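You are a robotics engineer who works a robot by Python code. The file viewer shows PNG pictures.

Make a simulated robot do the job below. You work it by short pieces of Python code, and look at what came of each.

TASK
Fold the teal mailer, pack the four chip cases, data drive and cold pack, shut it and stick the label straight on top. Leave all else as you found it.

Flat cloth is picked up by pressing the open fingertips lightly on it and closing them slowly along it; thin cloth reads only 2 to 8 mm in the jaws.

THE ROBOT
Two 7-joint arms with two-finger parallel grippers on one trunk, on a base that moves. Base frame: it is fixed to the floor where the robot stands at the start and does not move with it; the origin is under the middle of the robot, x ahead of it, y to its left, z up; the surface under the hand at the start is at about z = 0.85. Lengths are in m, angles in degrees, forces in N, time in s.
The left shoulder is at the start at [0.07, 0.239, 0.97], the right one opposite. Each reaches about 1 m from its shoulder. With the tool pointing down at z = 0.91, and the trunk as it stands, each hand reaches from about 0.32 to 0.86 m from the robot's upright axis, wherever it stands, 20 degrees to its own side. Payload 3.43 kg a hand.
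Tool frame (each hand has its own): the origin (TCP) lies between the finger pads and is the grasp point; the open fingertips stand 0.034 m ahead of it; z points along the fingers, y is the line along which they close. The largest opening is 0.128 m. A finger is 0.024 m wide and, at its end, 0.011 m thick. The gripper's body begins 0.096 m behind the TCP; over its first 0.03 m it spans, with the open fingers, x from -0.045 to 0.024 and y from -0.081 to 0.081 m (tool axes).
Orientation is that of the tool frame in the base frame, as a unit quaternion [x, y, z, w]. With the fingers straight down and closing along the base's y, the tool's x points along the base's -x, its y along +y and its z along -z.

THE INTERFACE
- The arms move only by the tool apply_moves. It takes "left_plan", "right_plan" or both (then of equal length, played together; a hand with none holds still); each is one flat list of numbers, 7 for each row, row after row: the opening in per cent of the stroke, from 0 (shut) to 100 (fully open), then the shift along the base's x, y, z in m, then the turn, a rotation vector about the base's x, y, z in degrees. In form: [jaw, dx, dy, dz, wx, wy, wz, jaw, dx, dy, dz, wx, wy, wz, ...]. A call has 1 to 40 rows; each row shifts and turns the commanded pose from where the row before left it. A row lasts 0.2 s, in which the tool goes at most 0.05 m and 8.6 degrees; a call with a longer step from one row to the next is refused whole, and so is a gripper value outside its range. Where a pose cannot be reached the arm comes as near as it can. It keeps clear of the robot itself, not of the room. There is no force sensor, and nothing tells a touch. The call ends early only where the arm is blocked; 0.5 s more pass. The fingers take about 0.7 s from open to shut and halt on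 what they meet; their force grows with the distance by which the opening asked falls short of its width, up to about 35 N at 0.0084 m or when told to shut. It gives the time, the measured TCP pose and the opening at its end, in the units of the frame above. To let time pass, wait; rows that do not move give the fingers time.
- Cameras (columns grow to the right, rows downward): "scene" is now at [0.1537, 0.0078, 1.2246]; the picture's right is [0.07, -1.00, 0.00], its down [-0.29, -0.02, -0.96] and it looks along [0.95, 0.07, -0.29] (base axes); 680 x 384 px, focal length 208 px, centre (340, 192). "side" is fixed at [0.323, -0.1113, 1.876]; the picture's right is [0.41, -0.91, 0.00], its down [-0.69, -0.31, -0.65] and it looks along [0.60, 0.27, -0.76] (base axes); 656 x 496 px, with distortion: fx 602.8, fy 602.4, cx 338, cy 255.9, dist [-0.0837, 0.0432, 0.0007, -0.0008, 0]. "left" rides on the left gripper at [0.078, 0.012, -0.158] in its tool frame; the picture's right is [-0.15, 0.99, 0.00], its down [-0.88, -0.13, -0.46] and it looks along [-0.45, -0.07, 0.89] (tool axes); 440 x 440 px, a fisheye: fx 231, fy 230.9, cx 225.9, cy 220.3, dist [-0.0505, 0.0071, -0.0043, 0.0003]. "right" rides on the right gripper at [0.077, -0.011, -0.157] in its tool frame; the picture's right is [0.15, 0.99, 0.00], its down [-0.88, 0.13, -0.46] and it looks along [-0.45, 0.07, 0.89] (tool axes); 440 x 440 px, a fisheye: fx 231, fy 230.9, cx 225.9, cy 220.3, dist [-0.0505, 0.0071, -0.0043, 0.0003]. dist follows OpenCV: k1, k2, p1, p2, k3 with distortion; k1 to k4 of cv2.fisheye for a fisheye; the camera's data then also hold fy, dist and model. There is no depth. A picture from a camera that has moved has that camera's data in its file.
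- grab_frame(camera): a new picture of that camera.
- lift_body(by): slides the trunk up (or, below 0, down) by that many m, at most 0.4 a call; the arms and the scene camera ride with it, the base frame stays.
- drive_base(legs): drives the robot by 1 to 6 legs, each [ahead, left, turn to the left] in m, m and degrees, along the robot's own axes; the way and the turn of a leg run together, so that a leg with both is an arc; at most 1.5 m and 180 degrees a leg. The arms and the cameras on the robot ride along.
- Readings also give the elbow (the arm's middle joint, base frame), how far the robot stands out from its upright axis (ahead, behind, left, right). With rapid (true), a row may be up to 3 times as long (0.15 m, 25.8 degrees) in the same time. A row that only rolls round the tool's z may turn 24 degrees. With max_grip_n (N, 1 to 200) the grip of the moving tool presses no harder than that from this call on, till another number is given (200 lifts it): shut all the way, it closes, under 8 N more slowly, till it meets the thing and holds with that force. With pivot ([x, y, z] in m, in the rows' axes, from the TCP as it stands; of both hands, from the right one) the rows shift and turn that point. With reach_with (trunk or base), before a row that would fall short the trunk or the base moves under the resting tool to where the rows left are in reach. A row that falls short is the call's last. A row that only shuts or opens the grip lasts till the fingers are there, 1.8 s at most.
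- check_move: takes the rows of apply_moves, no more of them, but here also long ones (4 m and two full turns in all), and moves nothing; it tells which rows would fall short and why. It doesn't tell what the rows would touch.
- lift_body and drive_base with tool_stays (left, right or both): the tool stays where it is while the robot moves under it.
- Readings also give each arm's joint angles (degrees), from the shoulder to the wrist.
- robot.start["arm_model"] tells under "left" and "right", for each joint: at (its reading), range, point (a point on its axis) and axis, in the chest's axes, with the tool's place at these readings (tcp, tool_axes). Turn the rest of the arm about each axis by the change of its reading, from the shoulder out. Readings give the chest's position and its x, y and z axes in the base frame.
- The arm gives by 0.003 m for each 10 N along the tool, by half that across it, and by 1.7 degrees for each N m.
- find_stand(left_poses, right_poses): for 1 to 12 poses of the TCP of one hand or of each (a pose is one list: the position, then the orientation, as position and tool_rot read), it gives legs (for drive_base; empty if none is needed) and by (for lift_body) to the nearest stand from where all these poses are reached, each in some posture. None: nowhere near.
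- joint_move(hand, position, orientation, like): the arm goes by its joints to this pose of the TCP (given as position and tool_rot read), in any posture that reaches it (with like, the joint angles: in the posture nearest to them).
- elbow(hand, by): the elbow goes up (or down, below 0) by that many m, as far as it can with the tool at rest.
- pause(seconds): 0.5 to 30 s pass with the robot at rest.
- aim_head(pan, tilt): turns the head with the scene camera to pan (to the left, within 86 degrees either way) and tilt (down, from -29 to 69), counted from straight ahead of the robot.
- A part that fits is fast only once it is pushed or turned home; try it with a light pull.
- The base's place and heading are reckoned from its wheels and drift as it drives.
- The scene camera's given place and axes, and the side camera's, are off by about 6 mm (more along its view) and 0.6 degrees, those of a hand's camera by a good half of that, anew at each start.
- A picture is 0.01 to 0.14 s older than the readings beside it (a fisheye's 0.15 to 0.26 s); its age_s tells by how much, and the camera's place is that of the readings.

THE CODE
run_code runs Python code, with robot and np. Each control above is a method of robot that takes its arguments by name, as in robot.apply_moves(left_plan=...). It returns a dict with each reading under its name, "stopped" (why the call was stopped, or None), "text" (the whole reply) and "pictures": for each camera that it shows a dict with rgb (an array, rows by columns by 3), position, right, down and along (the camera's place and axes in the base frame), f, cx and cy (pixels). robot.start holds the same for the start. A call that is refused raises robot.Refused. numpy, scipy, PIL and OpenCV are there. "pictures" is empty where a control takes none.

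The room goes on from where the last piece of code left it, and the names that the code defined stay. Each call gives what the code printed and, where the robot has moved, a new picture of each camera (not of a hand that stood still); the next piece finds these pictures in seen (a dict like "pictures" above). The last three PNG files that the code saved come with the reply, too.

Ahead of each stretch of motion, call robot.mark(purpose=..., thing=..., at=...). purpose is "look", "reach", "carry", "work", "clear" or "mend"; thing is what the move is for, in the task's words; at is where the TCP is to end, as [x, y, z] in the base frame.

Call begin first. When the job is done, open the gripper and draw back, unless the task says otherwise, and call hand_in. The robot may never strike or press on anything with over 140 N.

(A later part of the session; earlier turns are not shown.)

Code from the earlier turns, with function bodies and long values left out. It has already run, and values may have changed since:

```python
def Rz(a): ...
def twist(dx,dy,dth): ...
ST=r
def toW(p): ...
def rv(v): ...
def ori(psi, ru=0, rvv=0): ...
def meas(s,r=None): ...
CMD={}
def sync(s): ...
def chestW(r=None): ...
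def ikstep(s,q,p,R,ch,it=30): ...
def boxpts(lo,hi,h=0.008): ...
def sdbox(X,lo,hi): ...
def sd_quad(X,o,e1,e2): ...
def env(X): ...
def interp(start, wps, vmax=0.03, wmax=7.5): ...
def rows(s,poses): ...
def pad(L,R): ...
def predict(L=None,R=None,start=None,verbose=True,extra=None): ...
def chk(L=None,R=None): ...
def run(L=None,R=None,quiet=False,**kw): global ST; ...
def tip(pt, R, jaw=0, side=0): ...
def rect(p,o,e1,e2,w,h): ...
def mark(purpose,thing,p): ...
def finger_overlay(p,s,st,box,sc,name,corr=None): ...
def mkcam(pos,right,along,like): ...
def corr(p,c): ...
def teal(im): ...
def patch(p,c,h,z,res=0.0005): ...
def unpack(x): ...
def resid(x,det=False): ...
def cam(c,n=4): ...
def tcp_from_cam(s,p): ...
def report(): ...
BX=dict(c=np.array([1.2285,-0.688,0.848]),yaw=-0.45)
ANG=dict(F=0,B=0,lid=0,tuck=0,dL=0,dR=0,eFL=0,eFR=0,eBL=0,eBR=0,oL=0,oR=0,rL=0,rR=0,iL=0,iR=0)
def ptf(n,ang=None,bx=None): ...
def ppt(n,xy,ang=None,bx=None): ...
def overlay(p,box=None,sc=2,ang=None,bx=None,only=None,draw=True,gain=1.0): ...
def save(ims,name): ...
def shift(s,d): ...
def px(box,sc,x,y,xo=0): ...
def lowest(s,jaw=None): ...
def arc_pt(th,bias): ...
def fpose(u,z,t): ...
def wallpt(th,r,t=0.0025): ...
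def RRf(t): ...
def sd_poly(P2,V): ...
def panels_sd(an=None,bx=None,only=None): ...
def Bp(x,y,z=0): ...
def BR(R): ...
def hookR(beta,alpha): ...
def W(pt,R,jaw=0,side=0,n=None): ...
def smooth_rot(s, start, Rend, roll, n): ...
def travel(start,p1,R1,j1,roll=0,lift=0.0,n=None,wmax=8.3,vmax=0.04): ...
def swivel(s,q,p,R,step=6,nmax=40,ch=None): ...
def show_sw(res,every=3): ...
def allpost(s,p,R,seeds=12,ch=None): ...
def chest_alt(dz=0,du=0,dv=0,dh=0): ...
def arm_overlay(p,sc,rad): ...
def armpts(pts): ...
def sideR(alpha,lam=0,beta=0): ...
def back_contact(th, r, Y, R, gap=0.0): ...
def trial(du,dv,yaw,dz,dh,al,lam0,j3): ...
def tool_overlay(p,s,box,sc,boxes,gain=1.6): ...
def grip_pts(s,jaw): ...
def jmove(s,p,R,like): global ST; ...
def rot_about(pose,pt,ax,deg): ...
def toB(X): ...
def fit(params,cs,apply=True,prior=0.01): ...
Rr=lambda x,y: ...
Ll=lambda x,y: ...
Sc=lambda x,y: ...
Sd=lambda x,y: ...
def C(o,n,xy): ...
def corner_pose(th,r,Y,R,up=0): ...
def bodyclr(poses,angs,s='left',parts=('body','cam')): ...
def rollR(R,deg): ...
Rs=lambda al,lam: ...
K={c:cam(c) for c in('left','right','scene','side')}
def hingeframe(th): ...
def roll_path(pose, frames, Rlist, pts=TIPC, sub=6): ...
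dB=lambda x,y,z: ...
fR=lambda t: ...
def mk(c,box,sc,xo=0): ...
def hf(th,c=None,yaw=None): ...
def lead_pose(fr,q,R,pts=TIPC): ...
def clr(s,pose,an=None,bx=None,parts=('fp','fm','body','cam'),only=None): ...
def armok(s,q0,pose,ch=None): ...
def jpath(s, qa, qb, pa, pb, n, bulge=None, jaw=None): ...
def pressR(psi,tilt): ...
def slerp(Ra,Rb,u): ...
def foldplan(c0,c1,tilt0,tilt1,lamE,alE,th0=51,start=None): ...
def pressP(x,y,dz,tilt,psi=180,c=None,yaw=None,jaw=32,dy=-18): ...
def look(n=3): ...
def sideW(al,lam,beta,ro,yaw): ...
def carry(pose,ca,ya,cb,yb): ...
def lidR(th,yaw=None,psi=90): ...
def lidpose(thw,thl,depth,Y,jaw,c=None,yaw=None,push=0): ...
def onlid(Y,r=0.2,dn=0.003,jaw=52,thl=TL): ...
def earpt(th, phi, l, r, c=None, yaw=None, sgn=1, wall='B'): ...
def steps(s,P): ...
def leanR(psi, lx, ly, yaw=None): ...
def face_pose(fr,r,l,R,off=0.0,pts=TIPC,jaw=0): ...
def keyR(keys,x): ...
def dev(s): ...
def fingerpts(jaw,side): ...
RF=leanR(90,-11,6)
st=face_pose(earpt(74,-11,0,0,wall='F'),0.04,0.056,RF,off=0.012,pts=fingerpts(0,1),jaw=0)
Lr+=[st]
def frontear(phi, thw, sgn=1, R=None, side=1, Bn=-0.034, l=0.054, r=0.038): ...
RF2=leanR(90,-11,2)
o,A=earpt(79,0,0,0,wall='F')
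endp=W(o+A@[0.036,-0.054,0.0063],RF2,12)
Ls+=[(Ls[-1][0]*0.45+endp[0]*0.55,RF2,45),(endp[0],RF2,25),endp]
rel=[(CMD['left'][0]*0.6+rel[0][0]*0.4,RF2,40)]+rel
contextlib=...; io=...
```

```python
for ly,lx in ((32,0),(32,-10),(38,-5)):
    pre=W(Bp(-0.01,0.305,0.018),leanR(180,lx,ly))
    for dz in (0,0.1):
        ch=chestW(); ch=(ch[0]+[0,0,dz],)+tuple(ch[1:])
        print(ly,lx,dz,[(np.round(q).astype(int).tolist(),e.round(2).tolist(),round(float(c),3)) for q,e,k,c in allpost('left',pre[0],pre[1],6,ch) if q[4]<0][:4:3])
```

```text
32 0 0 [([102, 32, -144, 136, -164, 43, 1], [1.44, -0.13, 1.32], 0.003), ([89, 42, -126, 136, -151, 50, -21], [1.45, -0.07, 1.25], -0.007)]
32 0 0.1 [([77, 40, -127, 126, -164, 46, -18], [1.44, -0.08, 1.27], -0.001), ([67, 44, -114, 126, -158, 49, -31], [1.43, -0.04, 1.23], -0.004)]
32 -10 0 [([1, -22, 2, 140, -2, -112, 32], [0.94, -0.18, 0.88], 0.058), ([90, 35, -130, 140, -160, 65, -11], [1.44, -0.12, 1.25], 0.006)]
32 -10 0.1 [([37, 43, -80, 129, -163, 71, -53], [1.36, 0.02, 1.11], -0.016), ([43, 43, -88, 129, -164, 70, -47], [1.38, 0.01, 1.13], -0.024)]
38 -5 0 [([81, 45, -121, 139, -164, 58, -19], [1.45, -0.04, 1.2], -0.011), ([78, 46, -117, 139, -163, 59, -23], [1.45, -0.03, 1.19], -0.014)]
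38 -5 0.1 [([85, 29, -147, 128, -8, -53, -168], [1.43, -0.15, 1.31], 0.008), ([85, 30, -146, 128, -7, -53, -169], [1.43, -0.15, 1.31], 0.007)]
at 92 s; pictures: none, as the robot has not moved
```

```python
def qpred(L=None,R=None,**k):
    b=io.StringIO()
    with contextlib.redirect_stdout(b): r=predict(L,R,**k)
    return b.getvalue().replace('\n',' ').replace('  ',' '),r
for X in (0.02,0.04):
 for psi in (180,160):
  for ly,lx in ((25,15),(25,25),(32,22),(32,30)):
    R=leanR(psi,lx,ly); pre=W(Bp(X,0.30,0.02),R)
    print(X,psi,ly,lx,qpred(rel+travel(rel[-1],*pre),None)[0])
```

```text
0.02 180 25 15 rows 16 close: {'l:sign': (0.056, 15), 'larm:sign': (0.004, 15)}  left q [ 82.  49. -109. 121. -105.  43. -64.] elbow [ 1.451 -0.017 1.22 ] ikerr 0.0 
0.02 180 25 25 rows 17 close: {'l:sign': (0.053, 16), 'larm:sign': (0.023, 16)}  left q [ 81.  50. -108. 114. -83.  40. -85.] elbow [ 1.45 -0.009 1.213] ikerr 0.0 
0.02 180 32 22 rows 17 close: {'l:sign': (0.035, 16), 'larm:sign': (0.002, 16)}  left q [ 79.  53. -108. 118. -94.  33. -79.] elbow [1.447 0.016 1.207] ikerr 0.0 
0.02 180 32 30 rows 17 close: {'l:sign': (0.029, 16), 'larm:sign': (0.005, 16)}  left q [ 76.  54. -105. 112. -73.  34. -99.] elbow [1.444 0.019 1.195] ikerr 0.0 
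0.02 160 25 15 rows 14 close: {'l:sign': (0.043, 13), 'larm:sign': (0.005, 13)}  left q [ 84.  49. -112. 121. -105.  41. -84.] elbow [ 1.452 -0.022 1.23 ] ikerr 0.0 
0.02 160 25 25 rows 15 close: {'l:sign': (0.028, 14), 'larm:sign': (0.025, 14)}  left q [ 82.  50. -109. 114. -82.  39. -105.] elbow [ 1.451 -0.012 1.219] ikerr 0.0 
0.02 160 32 22 rows 15 close: {'l:sign': (0.014, 14), 'larm:sign': (0.004, 14)}  left q [ 81.  53. -111. 119. -94.  31. -99.] elbow [1.449 0.011 1.217] ikerr 0.0001 
0.02 160 32 30 rows 15 close: {'l:sign': (0.006, 14), 'larm:sign': (0.008, 14)}  left q [ 77.  53. -107. 112. -72.  33. -120.] elbow [1.445 0.017 1.2 ] ikerr 0.0001 
0.04 180 25 15 rows 16 close: {'l:sign': (0.056, 15), 'larm:sign': (0.017, 14)}  left q [ 83.  50. -109. 119. -101.  42. -70.] elbow [ 1.451 -0.012 1.225] ikerr 0.0 
0.04 180 25 25 rows 17 close: {'l:sign': (0.05, 16), 'larm:sign': (0.031, 16)}  left q [ 81.  51. -107. 111. -79.  41. -90.] elbow [ 1.45 -0.006 1.215] ikerr 0.0 
0.04 180 32 22 rows 17 close: {'l:sign': (0.032, 16), 'larm:sign': (0.011, 16)}  left q [ 79.  54. -108. 116. -88.  33. -86.] elbow [1.447 0.019 1.21 ] ikerr 0.0 
0.04 180 32 30 rows 17 close: {'l:sign': (0.025, 16), 'larm:sign': (0.01, 16)}  left q [ 76.  54. -104. 109. -69.  36. -104.] elbow [1.444 0.022 1.195] ikerr 0.0 
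0.04 160 25 15 rows 14 close: {'l:sign': (0.035, 13), 'larm:sign': (0.019, 13)}  left q [ 85.  50. -112. 119. -101.  40. -89.] elbow [ 1.452 -0.016 1.234] ikerr 0.0 
0.04 160 25 25 rows 15 close: {'l:sign': (0.021, 14), 'larm:sign': (0.033, 14)}  left q [ 82.  51. -109. 111. -78.  40. -110.] elbow [ 1.45 -0.008 1.22 ] ikerr 0.0 
0.04 160 32 22 rows 15 close: {'l:sign': (0.006, 14), 'larm:sign': (0.014, 14)}  left q [ 81.  54. -111. 116. -88.  31. -106.] elbow [1.448 0.015 1.219] ikerr 0.0001 
0.04 160 32 30 rows 15 close: {'l:sign': (0.019, 13), 'larm:sign': (0.013, 14)}  left q [ 77.  54. -106. 109. -68.  36. -125.] elbow [1.445 0.02 1.199] ikerr 0.0
at 92 s; pictures: none, as the robot has not moved
```

```python
for Y in (0.25,0.265):
 for psi in (180,):
  for ly,lx in ((0,30),(0,40),(10,32),(10,40),(18,32)):
    R=leanR(psi,lx,ly); pre=W(Bp(0.1,Y,0.02),R); und=W(Bp(0.05,Y,0.02),R)
    print(Y,psi,ly,lx,qpred(rel+travel(rel[-1],*pre)+interp(pre,[und]),None,extra=panels_sd(only=['dL']))[0])
```

```text
0.25 180 0 30 rows 18 close: {'lfm:dL': (0.012, 11), 'lbody:dL': (-0.001, 13), 'lcam:dL': (0.057, 17), 'larm:dL': (0.04, 10)}  left q [ 86.  30. -110.  85. -59.  67. -95.] elbow [ 1.432 -0.162 1.232] ikerr 0.0 
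0.25 180 0 40 rows 19 close: {'larm:sign': (0.048, 16), 'lfm:dL': (0.006, 12), 'lbody:dL': (-0.001, 13), 'lcam:dL': (0.057, 13), 'larm:dL': (0.036, 10)}  left q [ 82.  29. -107.  76. -50.  73. -105.] elbow [ 1.428 -0.165 1.206] ikerr 0.0 
0.25 180 10 32 rows 19 close: {'larm:sign': (0.055, 16), 'lbody:dL': (-0.001, 12), 'larm:dL': (0.051, 11)}  left q [ 83.  36. -107.  90. -60.  59. -99.] elbow [ 1.442 -0.116 1.218] ikerr 0.0 
0.25 180 10 40 rows 19 close: {'larm:sign': (0.04, 16), 'lfm:dL': (0.019, 11), 'lbody:dL': (-0.001, 12), 'larm:dL': (0.045, 10)}  left q [ 80.  35. -104.  83. -51.  64. -107.] elbow [ 1.439 -0.119 1.198] ikerr 0.0 
0.25 180 18 32 rows 19 close: {'larm:sign': (0.039, 16), 'lbody:dL': (0.002, 12)}  left q [ 81.  41. -105.  95. -62.  52. -101.] elbow [ 1.447 -0.081 1.208] ikerr 0.0 
0.265 180 0 30 rows 18 close: {'lfm:dL': (0.017, 11), 'lbody:dL': (-0.001, 12), 'larm:dL': (0.043, 10)}  left q [ 86.  32. -110.  87. -60.  67. -95.] elbow [ 1.436 -0.149 1.234] ikerr 0.0 
0.265 180 0 40 rows 19 close: {'larm:sign': (0.05, 16), 'lfm:dL': (0.015, 11), 'lbody:dL': (-0.001, 12), 'larm:dL': (0.038, 10)}  left q [ 82.  31. -108.  78. -50.  73. -105.] elbow [ 1.433 -0.151 1.209] ikerr 0.0 
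0.265 180 10 32 rows 19 close: {'larm:sign': (0.055, 16), 'lbody:dL': (-0.001, 12), 'larm:dL': (0.055, 10)}  left q [ 83.  38. -107.  92. -61.  59. -99.] elbow [ 1.445 -0.103 1.221] ikerr 0.0 
0.265 180 10 40 rows 19 close: {'larm:sign': (0.04, 16), 'lbody:dL': (-0.001, 12), 'larm:dL': (0.049, 10)}  left q [ 80.  37. -105.  85. -52.  64. -107.] elbow [ 1.442 -0.105 1.201] ikerr 0.0 
0.265 180 18 32 rows 19 close: {'larm:sign': (0.039, 16), 'lbody:dL': (0.01, 12)}  left q [ 81.  43. -106.  97. -63.  51. -101.] elbow [ 1.448 -0.067 1.21 ] ikerr 0.0
at 92 s; pictures: none, as the robot has not moved
```

```python
BX0=dict(BX); BX0['c']=BX['c'].copy()
def rolled(deg,lift=0.0,bx0=None,piv=-0.283):
    bx0=bx0 or BX0; Q=Rz(np.radians(bx0['yaw'])); Tl=rv([deg,0,0]); pv=np.array([0,piv,0])
    return dict(bx0,c=bx0['c']+Q@(pv-Tl@pv)+[0,0,lift],tilt=Tl,rx=deg,ry=0)
def ride(pose,bxa,bxb):
    Ra,ta=ptf('base',None,bxa); Rb,tb=ptf('base',None,bxb); Q=Rb@Ra.T; return (tb+Q@(pose[0]-ta),Q@pose[1],pose[2])
RHOLD=CMD['right']; RFREE=(RHOLD[0]+[0,0,0.009],RHOLD[1],0)
for deg in (8,10):
  bx=rolled(deg); e=ppt('iL',(0.04,0.285),dict(ANG,oL=0),bx); print(deg,toB(e).round(3))
  for ly,lx in ((30,8),(36,8),(36,16)):
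    R=leanR(180,lx,ly); p=e-R@[0,-0.011,0.034-0.02]; pre=(p+BR(np.array([0,0.022,-0.006])),R,0)
    Lp=rel+travel(rel[-1],*pre)+[(p,R,0)]
    print(' ',ly,lx,qpred(Lp,[ride(RFREE,BX0,bx)],extra=panels_sd(only=['dL'],bx=bx))[0])
```

```text
8 [0.04  0.279 0.079]
  30 8 rows 17 close: {'l:sign': (0.035, 15), 'larm:sign': (-0.003, 15)}  left q [ 84.  50. -107. 125. -116.  46. -55.] elbow [ 1.452 -0.016 1.232] ikerr 0.0  right q [ 96.  6. -87. 36. -82. 101. -99.] elbow [ 0.997 -0.68  1.316] ikerr 0.0 
  36 8 rows 18 close: {'l:sign': (0.023, 16), 'larm:sign': (-0.026, 16)}  left q [ 80.  53. -105. 127. -124.  41. -53.] elbow [1.449 0.007 1.215] ikerr 0.0  right q [ 96.  6. -87. 36. -82. 101. -99.] elbow [ 0.997 -0.68  1.316] ikerr 0.0 
  36 16 rows 18 close: {'l:sign': (0.024, 16), 'larm:sign': (-0.007, 16)}  left q [ 81.  53. -106. 122. -106.  34. -67.] elbow [1.449 0.014 1.221] ikerr 0.0  right q [ 96.  6. -87. 36. -82. 101. -99.] elbow [ 0.997 -0.68  1.316] ikerr 0.0 
10 [0.04  0.276 0.099]
  30 8 rows 17 close: {'l:sign': (0.035, 15), 'larm:sign': (0.013, 15)}  left q [ 86.  50. -106. 126. -114.  47. -55.] elbow [ 1.453 -0.018 1.244] ikerr 0.0  right q [ 96.  3. -86.  29. -81. 103. -104.] elbow [ 1.008 -0.668 1.32 ] ikerr 0.0 
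  36 8 rows 18 close: {'l:sign': (0.022, 16), 'larm:sign': (-0.013, 16)}  left q [ 83.  53. -104. 128. -121.  42. -53.] elbow [1.45 0.006 1.227] ikerr 0.0  right q [ 96.  3. -86.  29. -81. 103. -104.] elbow [ 1.008 -0.668 1.32 ] ikerr 0.0 
  36 16 rows 18 close: {'l:sign': (0.02, 16), 'larm:sign': (-0.0, 16)}  left q [ 83.  54. -105. 123. -104.  36. -67.] elbow [1.45 0.013 1.231] ikerr 0.0  right q [ 96.  3. -86.  29. -81. 103. -104.] elbow [ 1.008 -0.668 1.32 ] ikerr 0.0
at 92 s; pictures: none, as the robot has not moved
```

```python
def sidechain(sig,rho,sgn=1,bx=None):
    # frame of the inner wall: origin at its hinge, axes [along s, X, inward normal]
    an=dict(ANG); k='L' if sgn>0 else 'R'; an['o'+k]=sig; an['r'+k]=rho/2; an['i'+k]=rho/2
    R,t=ptf('i'+k,an,bx); return R@[0,sgn*0.2085,0]+t, np.stack([R@[0,sgn,0],R@[1.,0,0],R@[0,0,1.]],1), an
def edge_pose(sig,R,d,X,comp,jaw=0,side=-1,sgn=1,bx=None,s=0.0765):
    o,A,_=sidechain(sig,0,sgn,bx); e=o+A@[s-comp,X,-0.001]
    return (e-R@[0,side*(jaw*0.00064+0.011),0.034-d],R,jaw)
for ly,lx in ((15,15),(18,15),(18,22),(22,22)):
    bx=rolled(5); R=leanR(180,lx,ly); p=edge_pose(0,R,0.028,0.04,0,bx=bx); pre=(p[0]+BR(np.array([0,0.012,0])),R,0)
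    Lp=rel+travel(rel[-1],*pre)+[p]
    print(' ',ly,lx,qpred(Lp,[ride(RFREE,BX0,bx)],extra=panels_sd(only=['dL'],bx=bx))[0])
```

```text
15 15 rows 17 close: {'larm:sign': (0.039, 15)}  left q [ 87.  42. -111. 114. -93.  51. -69.] elbow [ 1.451 -0.073 1.241] ikerr 0.0  right q [ 95.  7. -88. 45. -84. 99. -93.] elbow [ 0.987 -0.69  1.31 ] ikerr 0.0 
  18 15 rows 17 close: {'larm:sign': (0.032, 15)}  left q [ 86.  44. -110. 115. -95.  48. -69.] elbow [ 1.452 -0.06  1.236] ikerr 0.0  right q [ 95.  7. -88. 45. -84. 99. -93.] elbow [ 0.987 -0.69  1.31 ] ikerr 0.0 
  18 22 rows 17 close: {'larm:sign': (0.042, 14)}  left q [ 84.  45. -109. 111. -83.  47. -80.] elbow [ 1.451 -0.053 1.228] ikerr 0.0  right q [ 95.  7. -88. 45. -84. 99. -93.] elbow [ 0.987 -0.69  1.31 ] ikerr 0.0 
  22 22 rows 18 close: {'larm:sign': (0.034, 15)}  left q [ 83.  47. -108. 112. -85.  43. -80.] elbow [ 1.451 -0.038 1.222] ikerr 0.0  right q [ 95.  7. -88. 45. -84. 99. -93.] elbow [ 0.987 -0.69  1.31 ] ikerr 0.0
at 92 s; pictures: none, as the robot has not moved
```

```python
from scipy.interpolate import CubicSpline
def curve(start,via,end,n=None,jaws=None,roll=0,rpow=1.0):
    # fingertip along a spline through via points, orientation turning evenly
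    P=travel(start,*end,roll=roll,n=n); n=len(P)
    pts=np.array([start[0]+start[1][:,2]*0.034]+list(via)+[end[0]+end[1][:,2]*0.034]); s=np.r_[0,np.cumsum(np.linalg.norm(np.diff(pts,axis=0),axis=1))]
    if s[-1]/n>0.038: return curve(start,via,end,int(np.ceil(s[-1]/0.036)),jaws,roll)
    cs_=CubicSpline(s/s[-1],pts,bc_type='natural'); out=[]
    for k,(p,R,j) in enumerate(P):
        u=(k+1)/n; out.append((cs_(u)-R[:,2]*0.034,R,j if jaws is None else float(np.interp(u,jaws[0],jaws[1]))))
    return out
bx5=rolled(5); RU=leanR(180,22,17); und=edge_pose(0,RU,0.028,0.04,0,bx=bx5); pre=(und[0]+BR(np.array([0,0.011,0])),RU,0)
Lt=curve(rel[-1],[Bp(-0.07,0.19,0.065),Bp(-0.02,0.26,0.085),Bp(0.025,0.303,0.068)],pre,jaws=([0,0.12,0.45,1],[rel[-1][2],55,0,0]))
Lp=rel+Lt; n=len(Lp)
Rp=[RHOLD]*(n-8)+[(RHOLD[0]+[0,0,0.005],RHOLD[1],0),RFREE]+[ride(RFREE,BX0,rolled(d)) for d in (1,2.5,4,5,5,5)]
ANG.update(eFL=88,F=74)
for k,lp in enumerate(Lp[3:]):
    bx=rolled(([0]*(n-6)+[1,2.5,4,5,5,5])[k+3]); print(k+3,round(lp[2]),{k_:round(float(v),3) for k_,v in clr('left',lp,None,bx,only=['eFL','F','eBL','dL','iL','oL']).items() if v<0.03})
s1=predict(Lp,Rp); print(steps('left',Lp),steps('right',Rp))
```

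```text
3 63 {'eFL': 0.004, 'F': 0.028}
4 57 {'eFL': 0.026, 'F': 0.026}
5 47 {}
6 33 {}
7 19 {}
8 6 {}
9 0 {}
10 0 {}
11 0 {}
12 0 {}
13 0 {'iL': 0.017}
14 0 {'iL': 0.01}
15 0 {'iL': 0.011}
rows 16 close: {'larm:sign': (0.047, 15)}
  left q [  86.   45. -110.  111.  -82.   47.  -80.] elbow [ 1.452 -0.049  1.235] ikerr 0.0
  right q [ 95.   7. -88.  45. -84.  99. -93.] elbow [ 0.987 -0.69   1.31 ] ikerr 0.0
(np.float64(0.026), np.float64(8.2)) (np.float64(0.01), np.float64(1.5))
at 92 s; pictures: none, as the robot has not moved
```

```python
mark('reach','teal mailer: left side wall',und[0]); run(Lp,Rp)
BX.update(bx5); look()
save([overlay(K['right'],(80,0,320,280),3.2,gain=1.4),overlay(K['left'],(0,60,440,320),2.2,gain=2.0)],'a.png')
save([overlay(K['scene'],(270,100,470,270),4,gain=1.3),overlay(K['side'],(320,80,590,270),3.4,gain=1.3)],'b.png')
```

```text
t 96.6
  left p [ 1.2723 -0.4135  0.9005] dev [ 0.8 -0.4 -0.7] cam [-0.7 -1.1 -0.3] deg [-0.1  0.1  0. ] open 0.0 q [  86   45 -111  113  -83   47  -79] el [ 1.45 -0.05  1.24]
  right p [ 1.3061 -0.7383  1.11  ] dev [ 0.9 -0.5  0.6] cam [ 0.3 -0.   0.1] deg [-0.2 -0.1 -0. ] open 0.0024 q [ 96   8 -87  47 -84  99 -91] el [ 0.98 -0.69  1.31]
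at 97 s; pictures: scene, right, left, side, a.png, b.png
```

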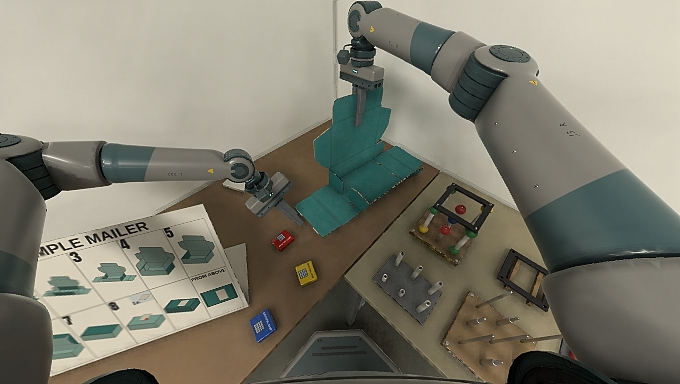

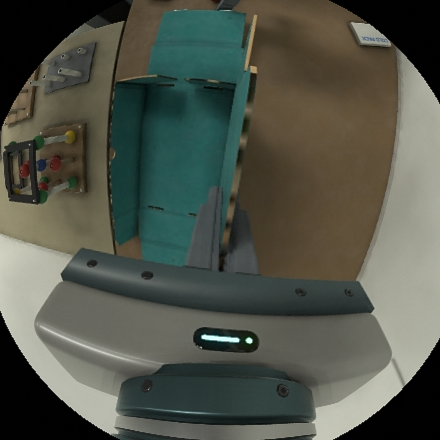

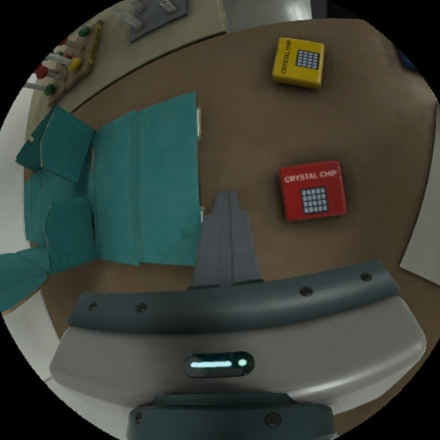

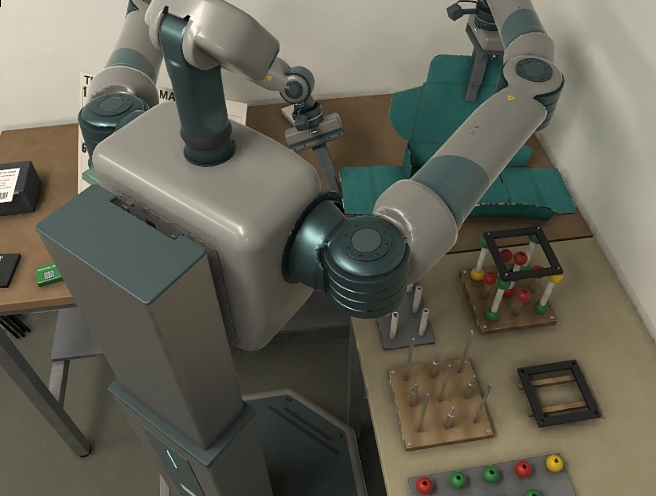

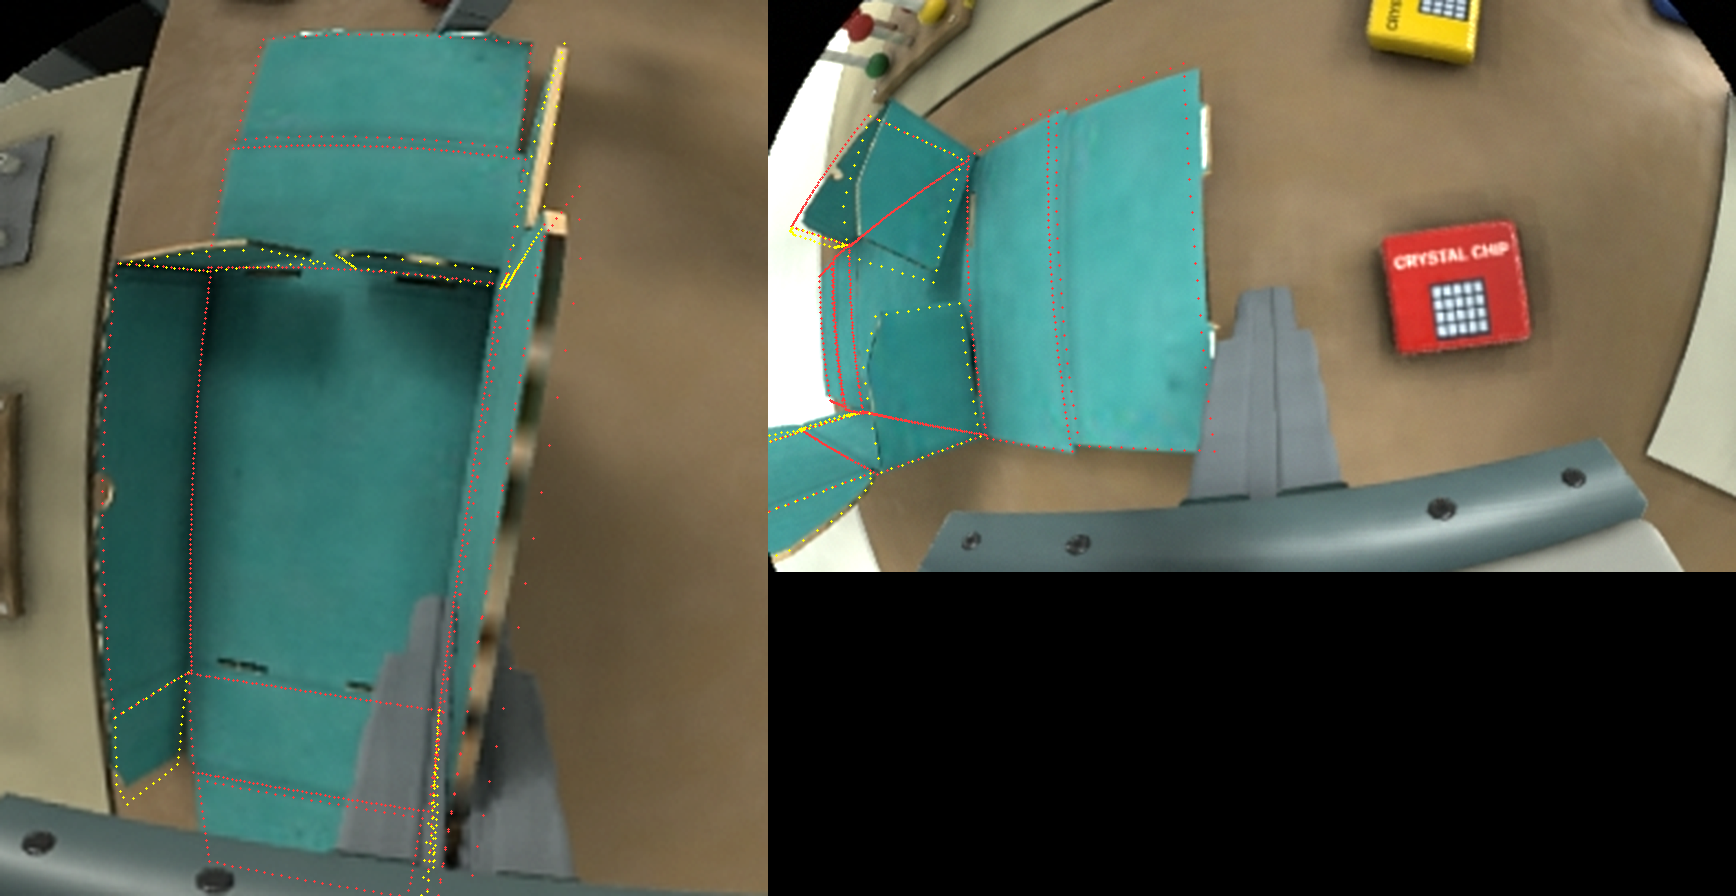

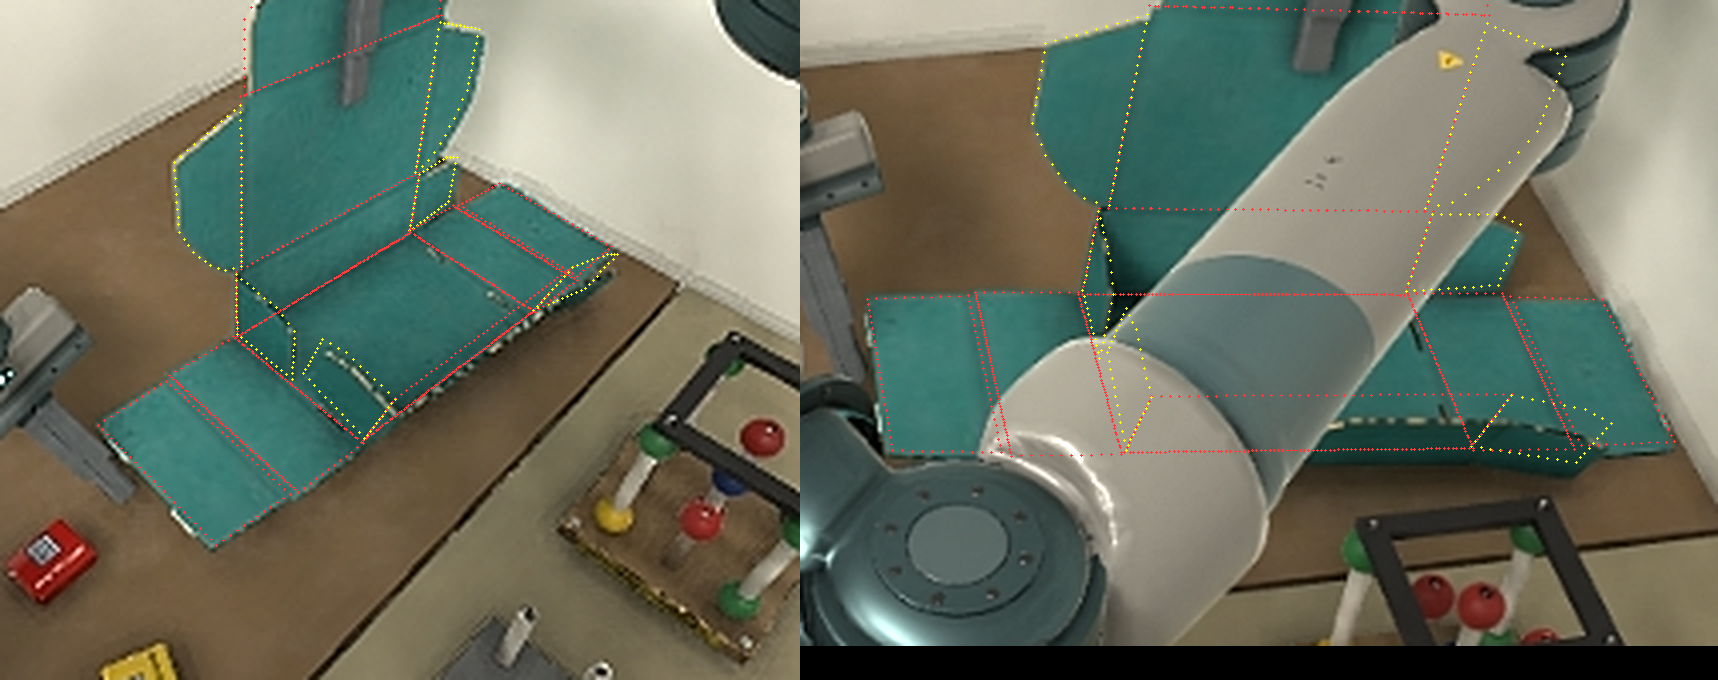

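```python
r_=mk('right',(80,0),3.2); l_=mk('left',(0,60),2.2,768); s_=mk('scene',(270,100),4); d_=mk('side',(320,80),3.4,800)
cs=[C(r_(263,41),'iL',(-.076,.282)),C(r_(531,42),'iL',(.076,.282)),C(r_(243,665),'base',(-.043,-.122)),C(r_(115,264),'F',(-.1555,.124)),C(r_(211,268),'base',(-.0805,.1265)),C(r_(129,786),'eFR',(-.14,-.2005)),C(r_(246,241),'eFL',(-.151,.177)),C(r_(338,251),'eBL',(.14,.2005)),
C(l_(1198,69),'iL',(-.076,.282)),C(l_(1068,112),'oL',(-.0825,.2025)),C(l_(1074,455),'oL',(.0825,.2025)),C(l_(888,100),'F',(-.1555,.124)),C(l_(857,184),'eFL',(-.151,.177)),C(l_(858,235),'eFL',(-.14,.2005)),C(l_(932,272),'eFL',(-.084,.2005)),C(l_(880,318),'eBL',(.14,.2005)),C(l_(977,156),'base',(-.0805,.1265)),C(l_(985,436),'base',(.0805,.1265)),
C(s_(97,425),'iL',(.076,.282)),C(s_(213,549),'iL',(-.076,.282)),C(s_(503,183),'iR',(.076,-.282)),C(s_(485,38),'dR',(.287,-.182)),C(s_(173,165),'dL',(.287,.182)),C(s_(325,353),'eFL',(-.14,.2005)),
C(d_(866,298),'iL',(.076,.282)),C(d_(1603,299),'iR',(.076,-.282)),C(d_(1675,444),'iR',(-.076,-.282)),C(d_(1045,45),'dL',(.287,.182)),C(d_(1610,436),'eFR',(-.14,-.2005))]
fit(['x','y','z','yaw','rx','ry','B','eBL','F','eFL','eFR','oL','oR'],cs)
pl,Rl_=meas('left'); e=ppt('iL',(0.04,0.285)); print('edge',e.round(4),'in tool',((e-pl)@Rl_).round(4))
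print(ppt('eFL',[(-.151,.177),(-.14,.2005)])-ptf('base')[1])
```

```text
x 1215.5±0.6, y -716.0±0.5, z 870.1±0.8, yaw -3.1±0.2, rx 5.3±0.3, ry -2.4±0.4, B 84.7±0.5, eBL 87.1±1.0, F 70.3±0.6, eFL 84.0±1.1, eFR -6.1±1.5, oL 0.1±0.5, oR 3.4±1.1 
 res [  1.9  -0.5   0.7   0.6   0.5   0.4   0.   -0.9   1.6  -1.1  -0.2   1.7
 -16.6   0.4  -0.4  -0.3  -0.1   0.2  -2.2  -0.   -0.1  -1.7  -0.3   0.9
  -0.7   0.2  -0.7  -0.4   3.3   0.4  -0.7  -1.7   1.7   1.4   1.7  -1.2
  -0.1  -0.1  -0.    0.3   0.   -0.6  -0.9  -1.3   0.3  -0.4  -0.3  -0.4
  -0.2   0.    0.6  -0.4  -0.6   0.8   0.1  -0.   -1.5   0.6]
edge [ 1.2701 -0.4349  0.8982] in tool [-0.0008 -0.0198  0.0087]
[[-0.0518  0.1243  0.0933]
 [-0.0259  0.1256  0.0922]]
at 97 s; pictures: none, as the robot has not moved
```

```python
bxN=dict(BX); bxN['c']=BX['c'].copy()          # rolled state as measured
BX0.update(c=np.array([1.2165,-0.7168,0.8505]),yaw=-2.7)
def bmix(a,b,u):
    d=dict(a); d['c']=a['c']*(1-u)+b['c']*u
    for k in('yaw','rx','ry'): d[k]=a[k]*(1-u)+b[k]*u
    d['tilt']=rv([d['rx'],d['ry'],0]); return d
BX.update(BX0); BX['c']=BX0['c'].copy(); ANG.update(B=87,oL=0,oR=0,F=71)
def tip_on(sig,rho,R,jaw,s_back,X,side=-1,sgn=1,bx=None,press=0.0):
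    # inboard finger's tip on the inner wall's outer face; s_back = place of its back edge along the wall
    o,A,_=sidechain(sig,rho,sgn,bx); h=jaw*0.00064; P=fingerpts(jaw,side)
    back=np.array([0,side*(h+0.011),0.034]); padp=np.array([0,side*h,0.034])
    ref,s=(back,s_back) if (R@back)@A[:,2]>=(R@padp)@A[:,2] else (padp,s_back-0.011)
    p=o+A@[s,X,0]-R@ref; ex=((P@R.T+p-o)@A[:,2]).max(); return (p-A[:,2]*(ex+0.0012-press),R,jaw)
SB=0.051; XF=0.04; JO=48
plan=[(0,0,17,22,0,0),(1,0,17,22,.003,0),(6,.2,18,22,.003,0),(13,.5,20,22,.0035,0),(21,.8,23,21,.0035,0),(29,1,26,19,.003,0),(38,1,29,15,.003,8),(47,1,30,10,.0025,18),(56,1,30,4,.002,28),(65,1,30,-2,0,38),(74,1,30,-7,0,JO),(82,1,30,-9,0,JO),(89,1,30,-9,0,JO)]
Lp=[];Rp=[]
for sg,u,ly,lx,cp,jw in plan:
    bx=bmix(bxN,BX0,u); R=leanR(180,lx,ly)
    Lp.append(edge_pose(sg,R,0.025,XF,cp,jaw=jw,bx=bx) if sg<60 else tip_on(sg,0,R,jw,SB,XF,bx=bx))
    Rp.append(ride(RFREE,BX0,rolled(5*(1-u))) if sg<35 else RHOLD)
rollplan=[(91,12,28),(91,28,25),(91,45,21),(91,62,16),(91,78,12),(91,92,9)]
L2=[tip_on(sg,ro,leanR(180,-9,ly),JO,SB,XF) for sg,ro,ly in rollplan]
for (sg,ro),lp in zip([(p[0],0) for p in plan]+[r[:2] for r in rollplan],Lp+L2):
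    if sg>35: print(sg,ro,toB(lp[0]+lp[1]@[0,-lp[2]*0.00064-0.011,0.034]).round(3),{k_:round(float(v),3) for k_,v in clr('left',lp,sidechain(sg,ro)[2],only=['B','lid','dL','tuck','oL','iL']).items() if v<0.04})
s1=predict(Lp,Rp); print(steps('left',Lp)); s2=predict(L2,None,start=s1)
```

```text
38 0 [0.034 0.238 0.074] {'iL': -0.001}
47 0 [0.036 0.221 0.092] {'iL': -0.001}
56 0 [0.038 0.202 0.108] {'iL': -0.001}
65 0 [0.04  0.184 0.12 ] {'dL': 0.036, 'iL': -0.0}
74 0 [0.04  0.164 0.128] {'dL': 0.033, 'iL': -0.0}
82 0 [0.04  0.146 0.132] {'dL': 0.033, 'iL': -0.0}
89 0 [0.04  0.13  0.133] {'lid': 0.037, 'dL': 0.033, 'iL': -0.0}
91 12 [0.04  0.115 0.132] {'lid': 0.034, 'dL': 0.033, 'iL': -0.0}
91 28 [0.04  0.101 0.128] {'lid': 0.033, 'dL': 0.032, 'iL': -0.0}
91 45 [0.04  0.088 0.119] {'lid': 0.033, 'dL': 0.031, 'oL': 0.032, 'iL': -0.0}
91 62 [0.04  0.078 0.107] {'B': 0.04, 'lid': 0.032, 'dL': 0.031, 'tuck': 0.035, 'oL': 0.022, 'iL': -0.0}
91 78 [0.04  0.072 0.094] {'B': 0.035, 'lid': 0.028, 'dL': 0.028, 'tuck': 0.029, 'oL': 0.016, 'iL': -0.0}
91 92 [0.04  0.07  0.083] {'B': 0.032, 'lid': 0.028, 'dL': 0.027, 'tuck': 0.03, 'oL': 0.014, 'iL': -0.0}
rows 13 close: {'larm:sign': (0.045, 6)}
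  left q [  94.   30. -108.  121. -126.   61.  -36.] elbow [ 1.435 -0.162  1.286] ikerr 0.0
  right q [ 93.   9. -90.  55. -87.  95. -85.] elbow [ 0.981 -0.698  1.296] ikerr 0.0001
(np.float64(0.019), np.float64(5.9))
rows 6 close: {'hands': (0.057, 5), 'rhand-larm': (0.037, 5)}
  left q [  95.   12. -110.   94.  -99.   68.  -54.] elbow [ 1.374 -0.282  1.298] ikerr 0.0
at 97 s; pictures: none, as the robot has not moved
```

```python
mark('work','teal mailer: left side wall',Lp[-1][0]); run(Lp,Rp)
ANG.update(oL=89,eFL=90,eBL=90); look()
save([overlay(K['right'],(80,0,320,280),3.2,gain=1.4),overlay(K['left'],(0,60,440,320),2.2,gain=2.0)],'a.png')
save([overlay(K['scene'],(270,100,470,270),4,gain=1.3),overlay(K['side'],(320,80,590,270),3.4,gain=1.3)],'b.png')
```

```text
t 100.2
  left p [ 1.2622 -0.5341  0.992 ] dev [0.5 1.1 0.3] cam [-0.3  1.5  0.4] deg [ 0.2  0.1 -0.1] open 0.0614 q [  94   30 -107  121 -125   62  -37] el [ 1.43 -0.15  1.28]
  right p [ 1.3057 -0.7161  1.0842] dev [-0.4  0.1  8. ] cam [-1.1 -1.7  7.5] deg [-0.7 -0.3 -0.1] open 0.0024 q [ 95  10 -90  57 -87  96 -84] el [ 0.98 -0.7   1.3 ]
at 100 s; pictures: scene, right, left, side, a.png, b.png
```

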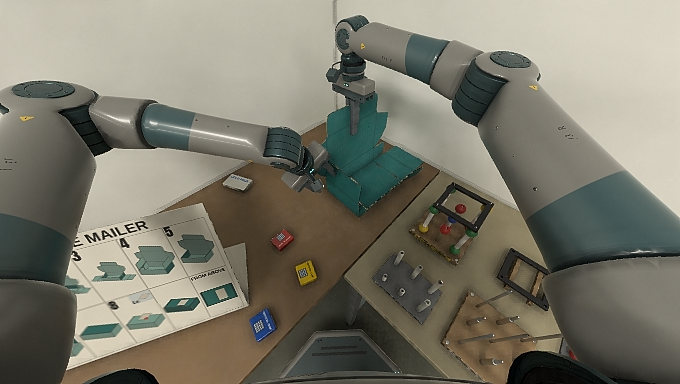

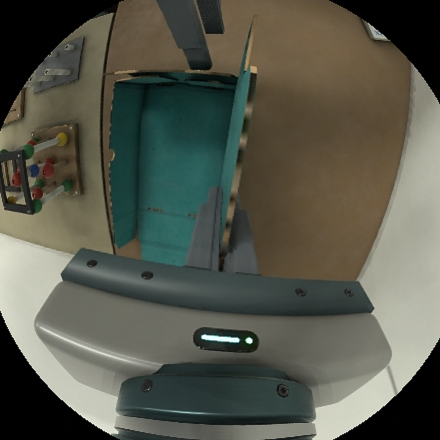

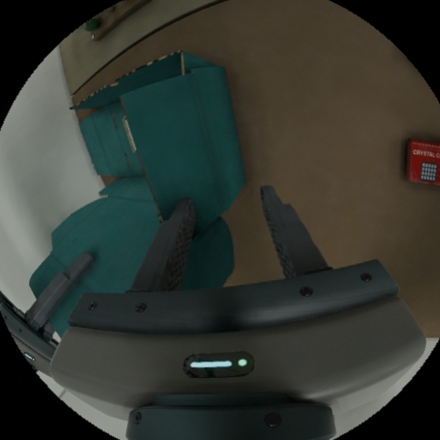

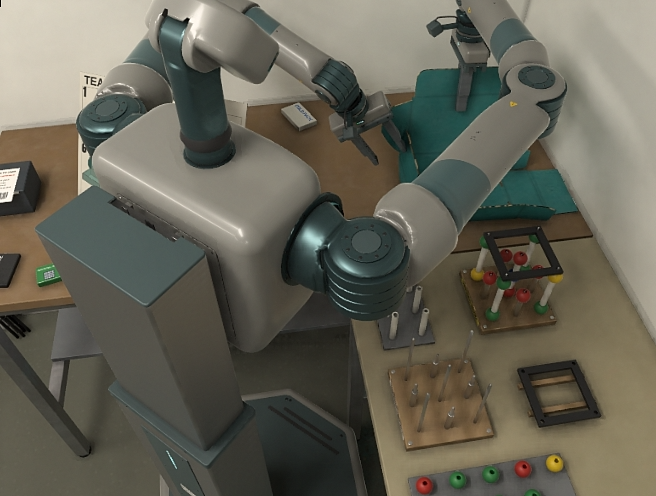

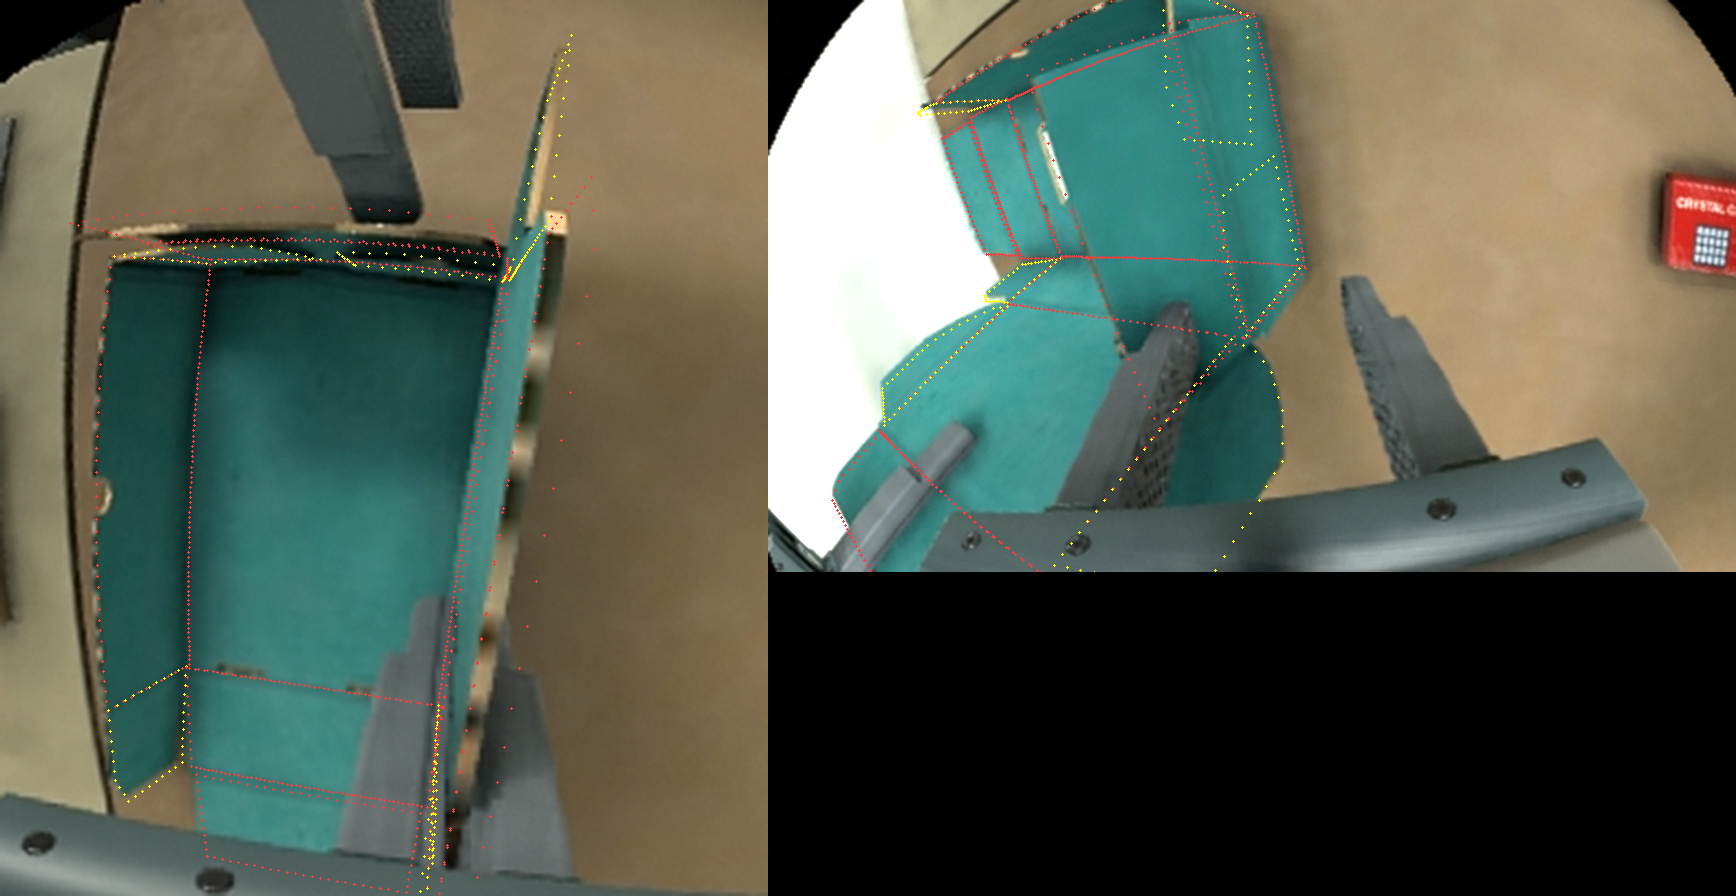

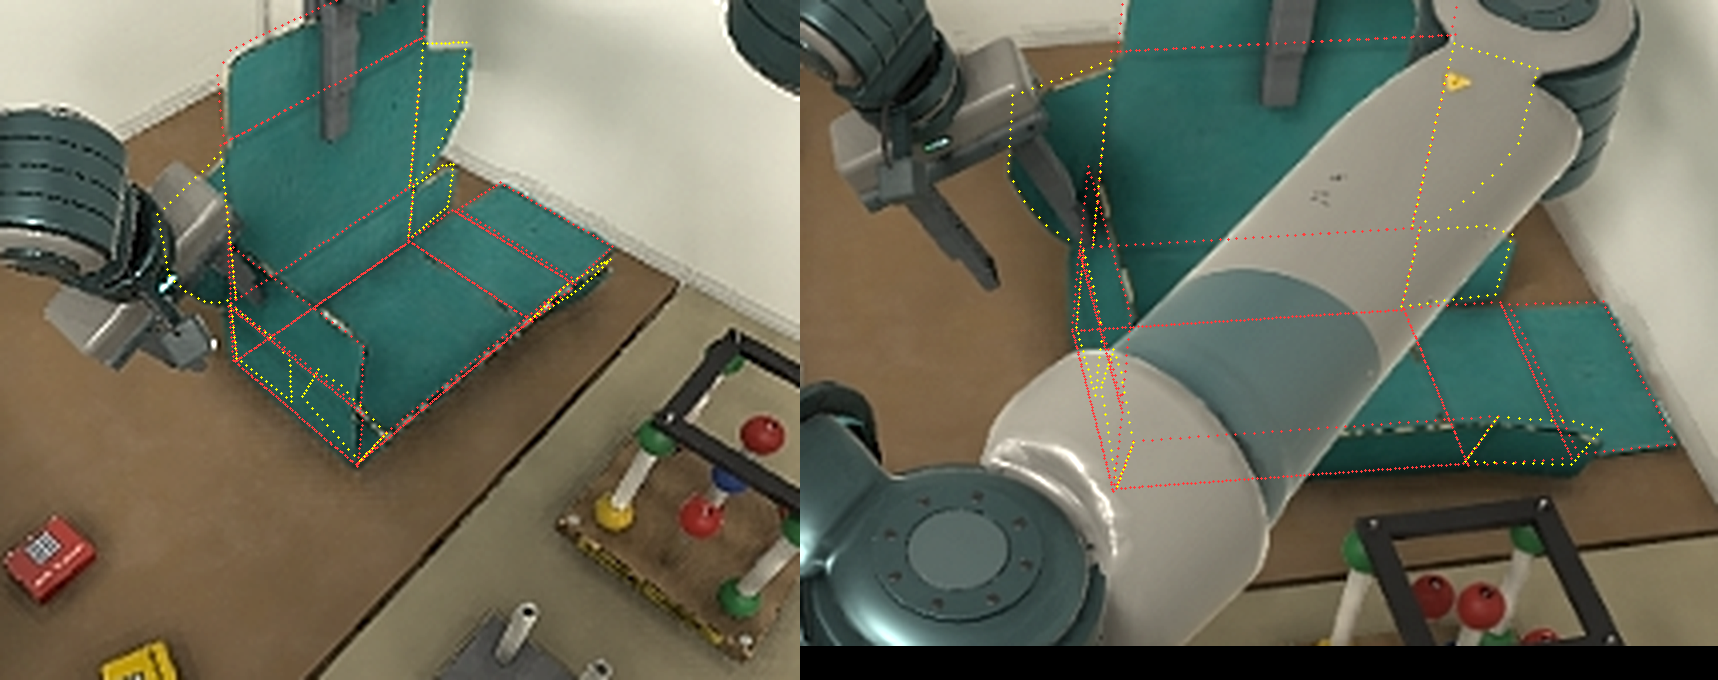

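```python
RH2=(RHOLD[0]+BR(np.array([-0.0035,0,0])),RHOLD[1],0)
mark('work','teal mailer: left inner wall',L2[4][0]); run(L2[:5],[RH2])
ANG.update(oL=90,rL=39,iL=39,B=89.5,lid=-2.5); look()
save([overlay(K['right'],(80,20,300,200),4,gain=1.5,draw=False),overlay(K['left'],(20,30,320,270),3,gain=2.0,only=['F','oL','iL','eFL','base'])],'a.png')
save([overlay(K['scene'],(310,140,430,230),7,gain=1.5,draw=False),overlay(K['scene'],(310,140,430,230),7,gain=1.5,only=['F','oL','iL','eFL','base'])],'b.png')
```

```text
t 101.7
  left p [ 1.2563 -0.5975  0.9714] dev [-1.   1.4  3.2] cam [ 0.6 -0.7  2.2] deg [-0.  -0.1 -0.1] open 0.0607 q [  95   14 -108   98 -102   68  -51] el [ 1.38 -0.27  1.3 ]
  right p [ 1.3036 -0.7163  1.0839] dev [ 1.  -0.3  7.7] cam [ 0.7 -1.   7. ] deg [-0.6 -0.8  0.1] open 0.0024 q [ 94  10 -90  58 -88  95 -83] el [ 0.97 -0.7   1.31]
at 102 s; pictures: scene, left, side, a.png, b.png
```

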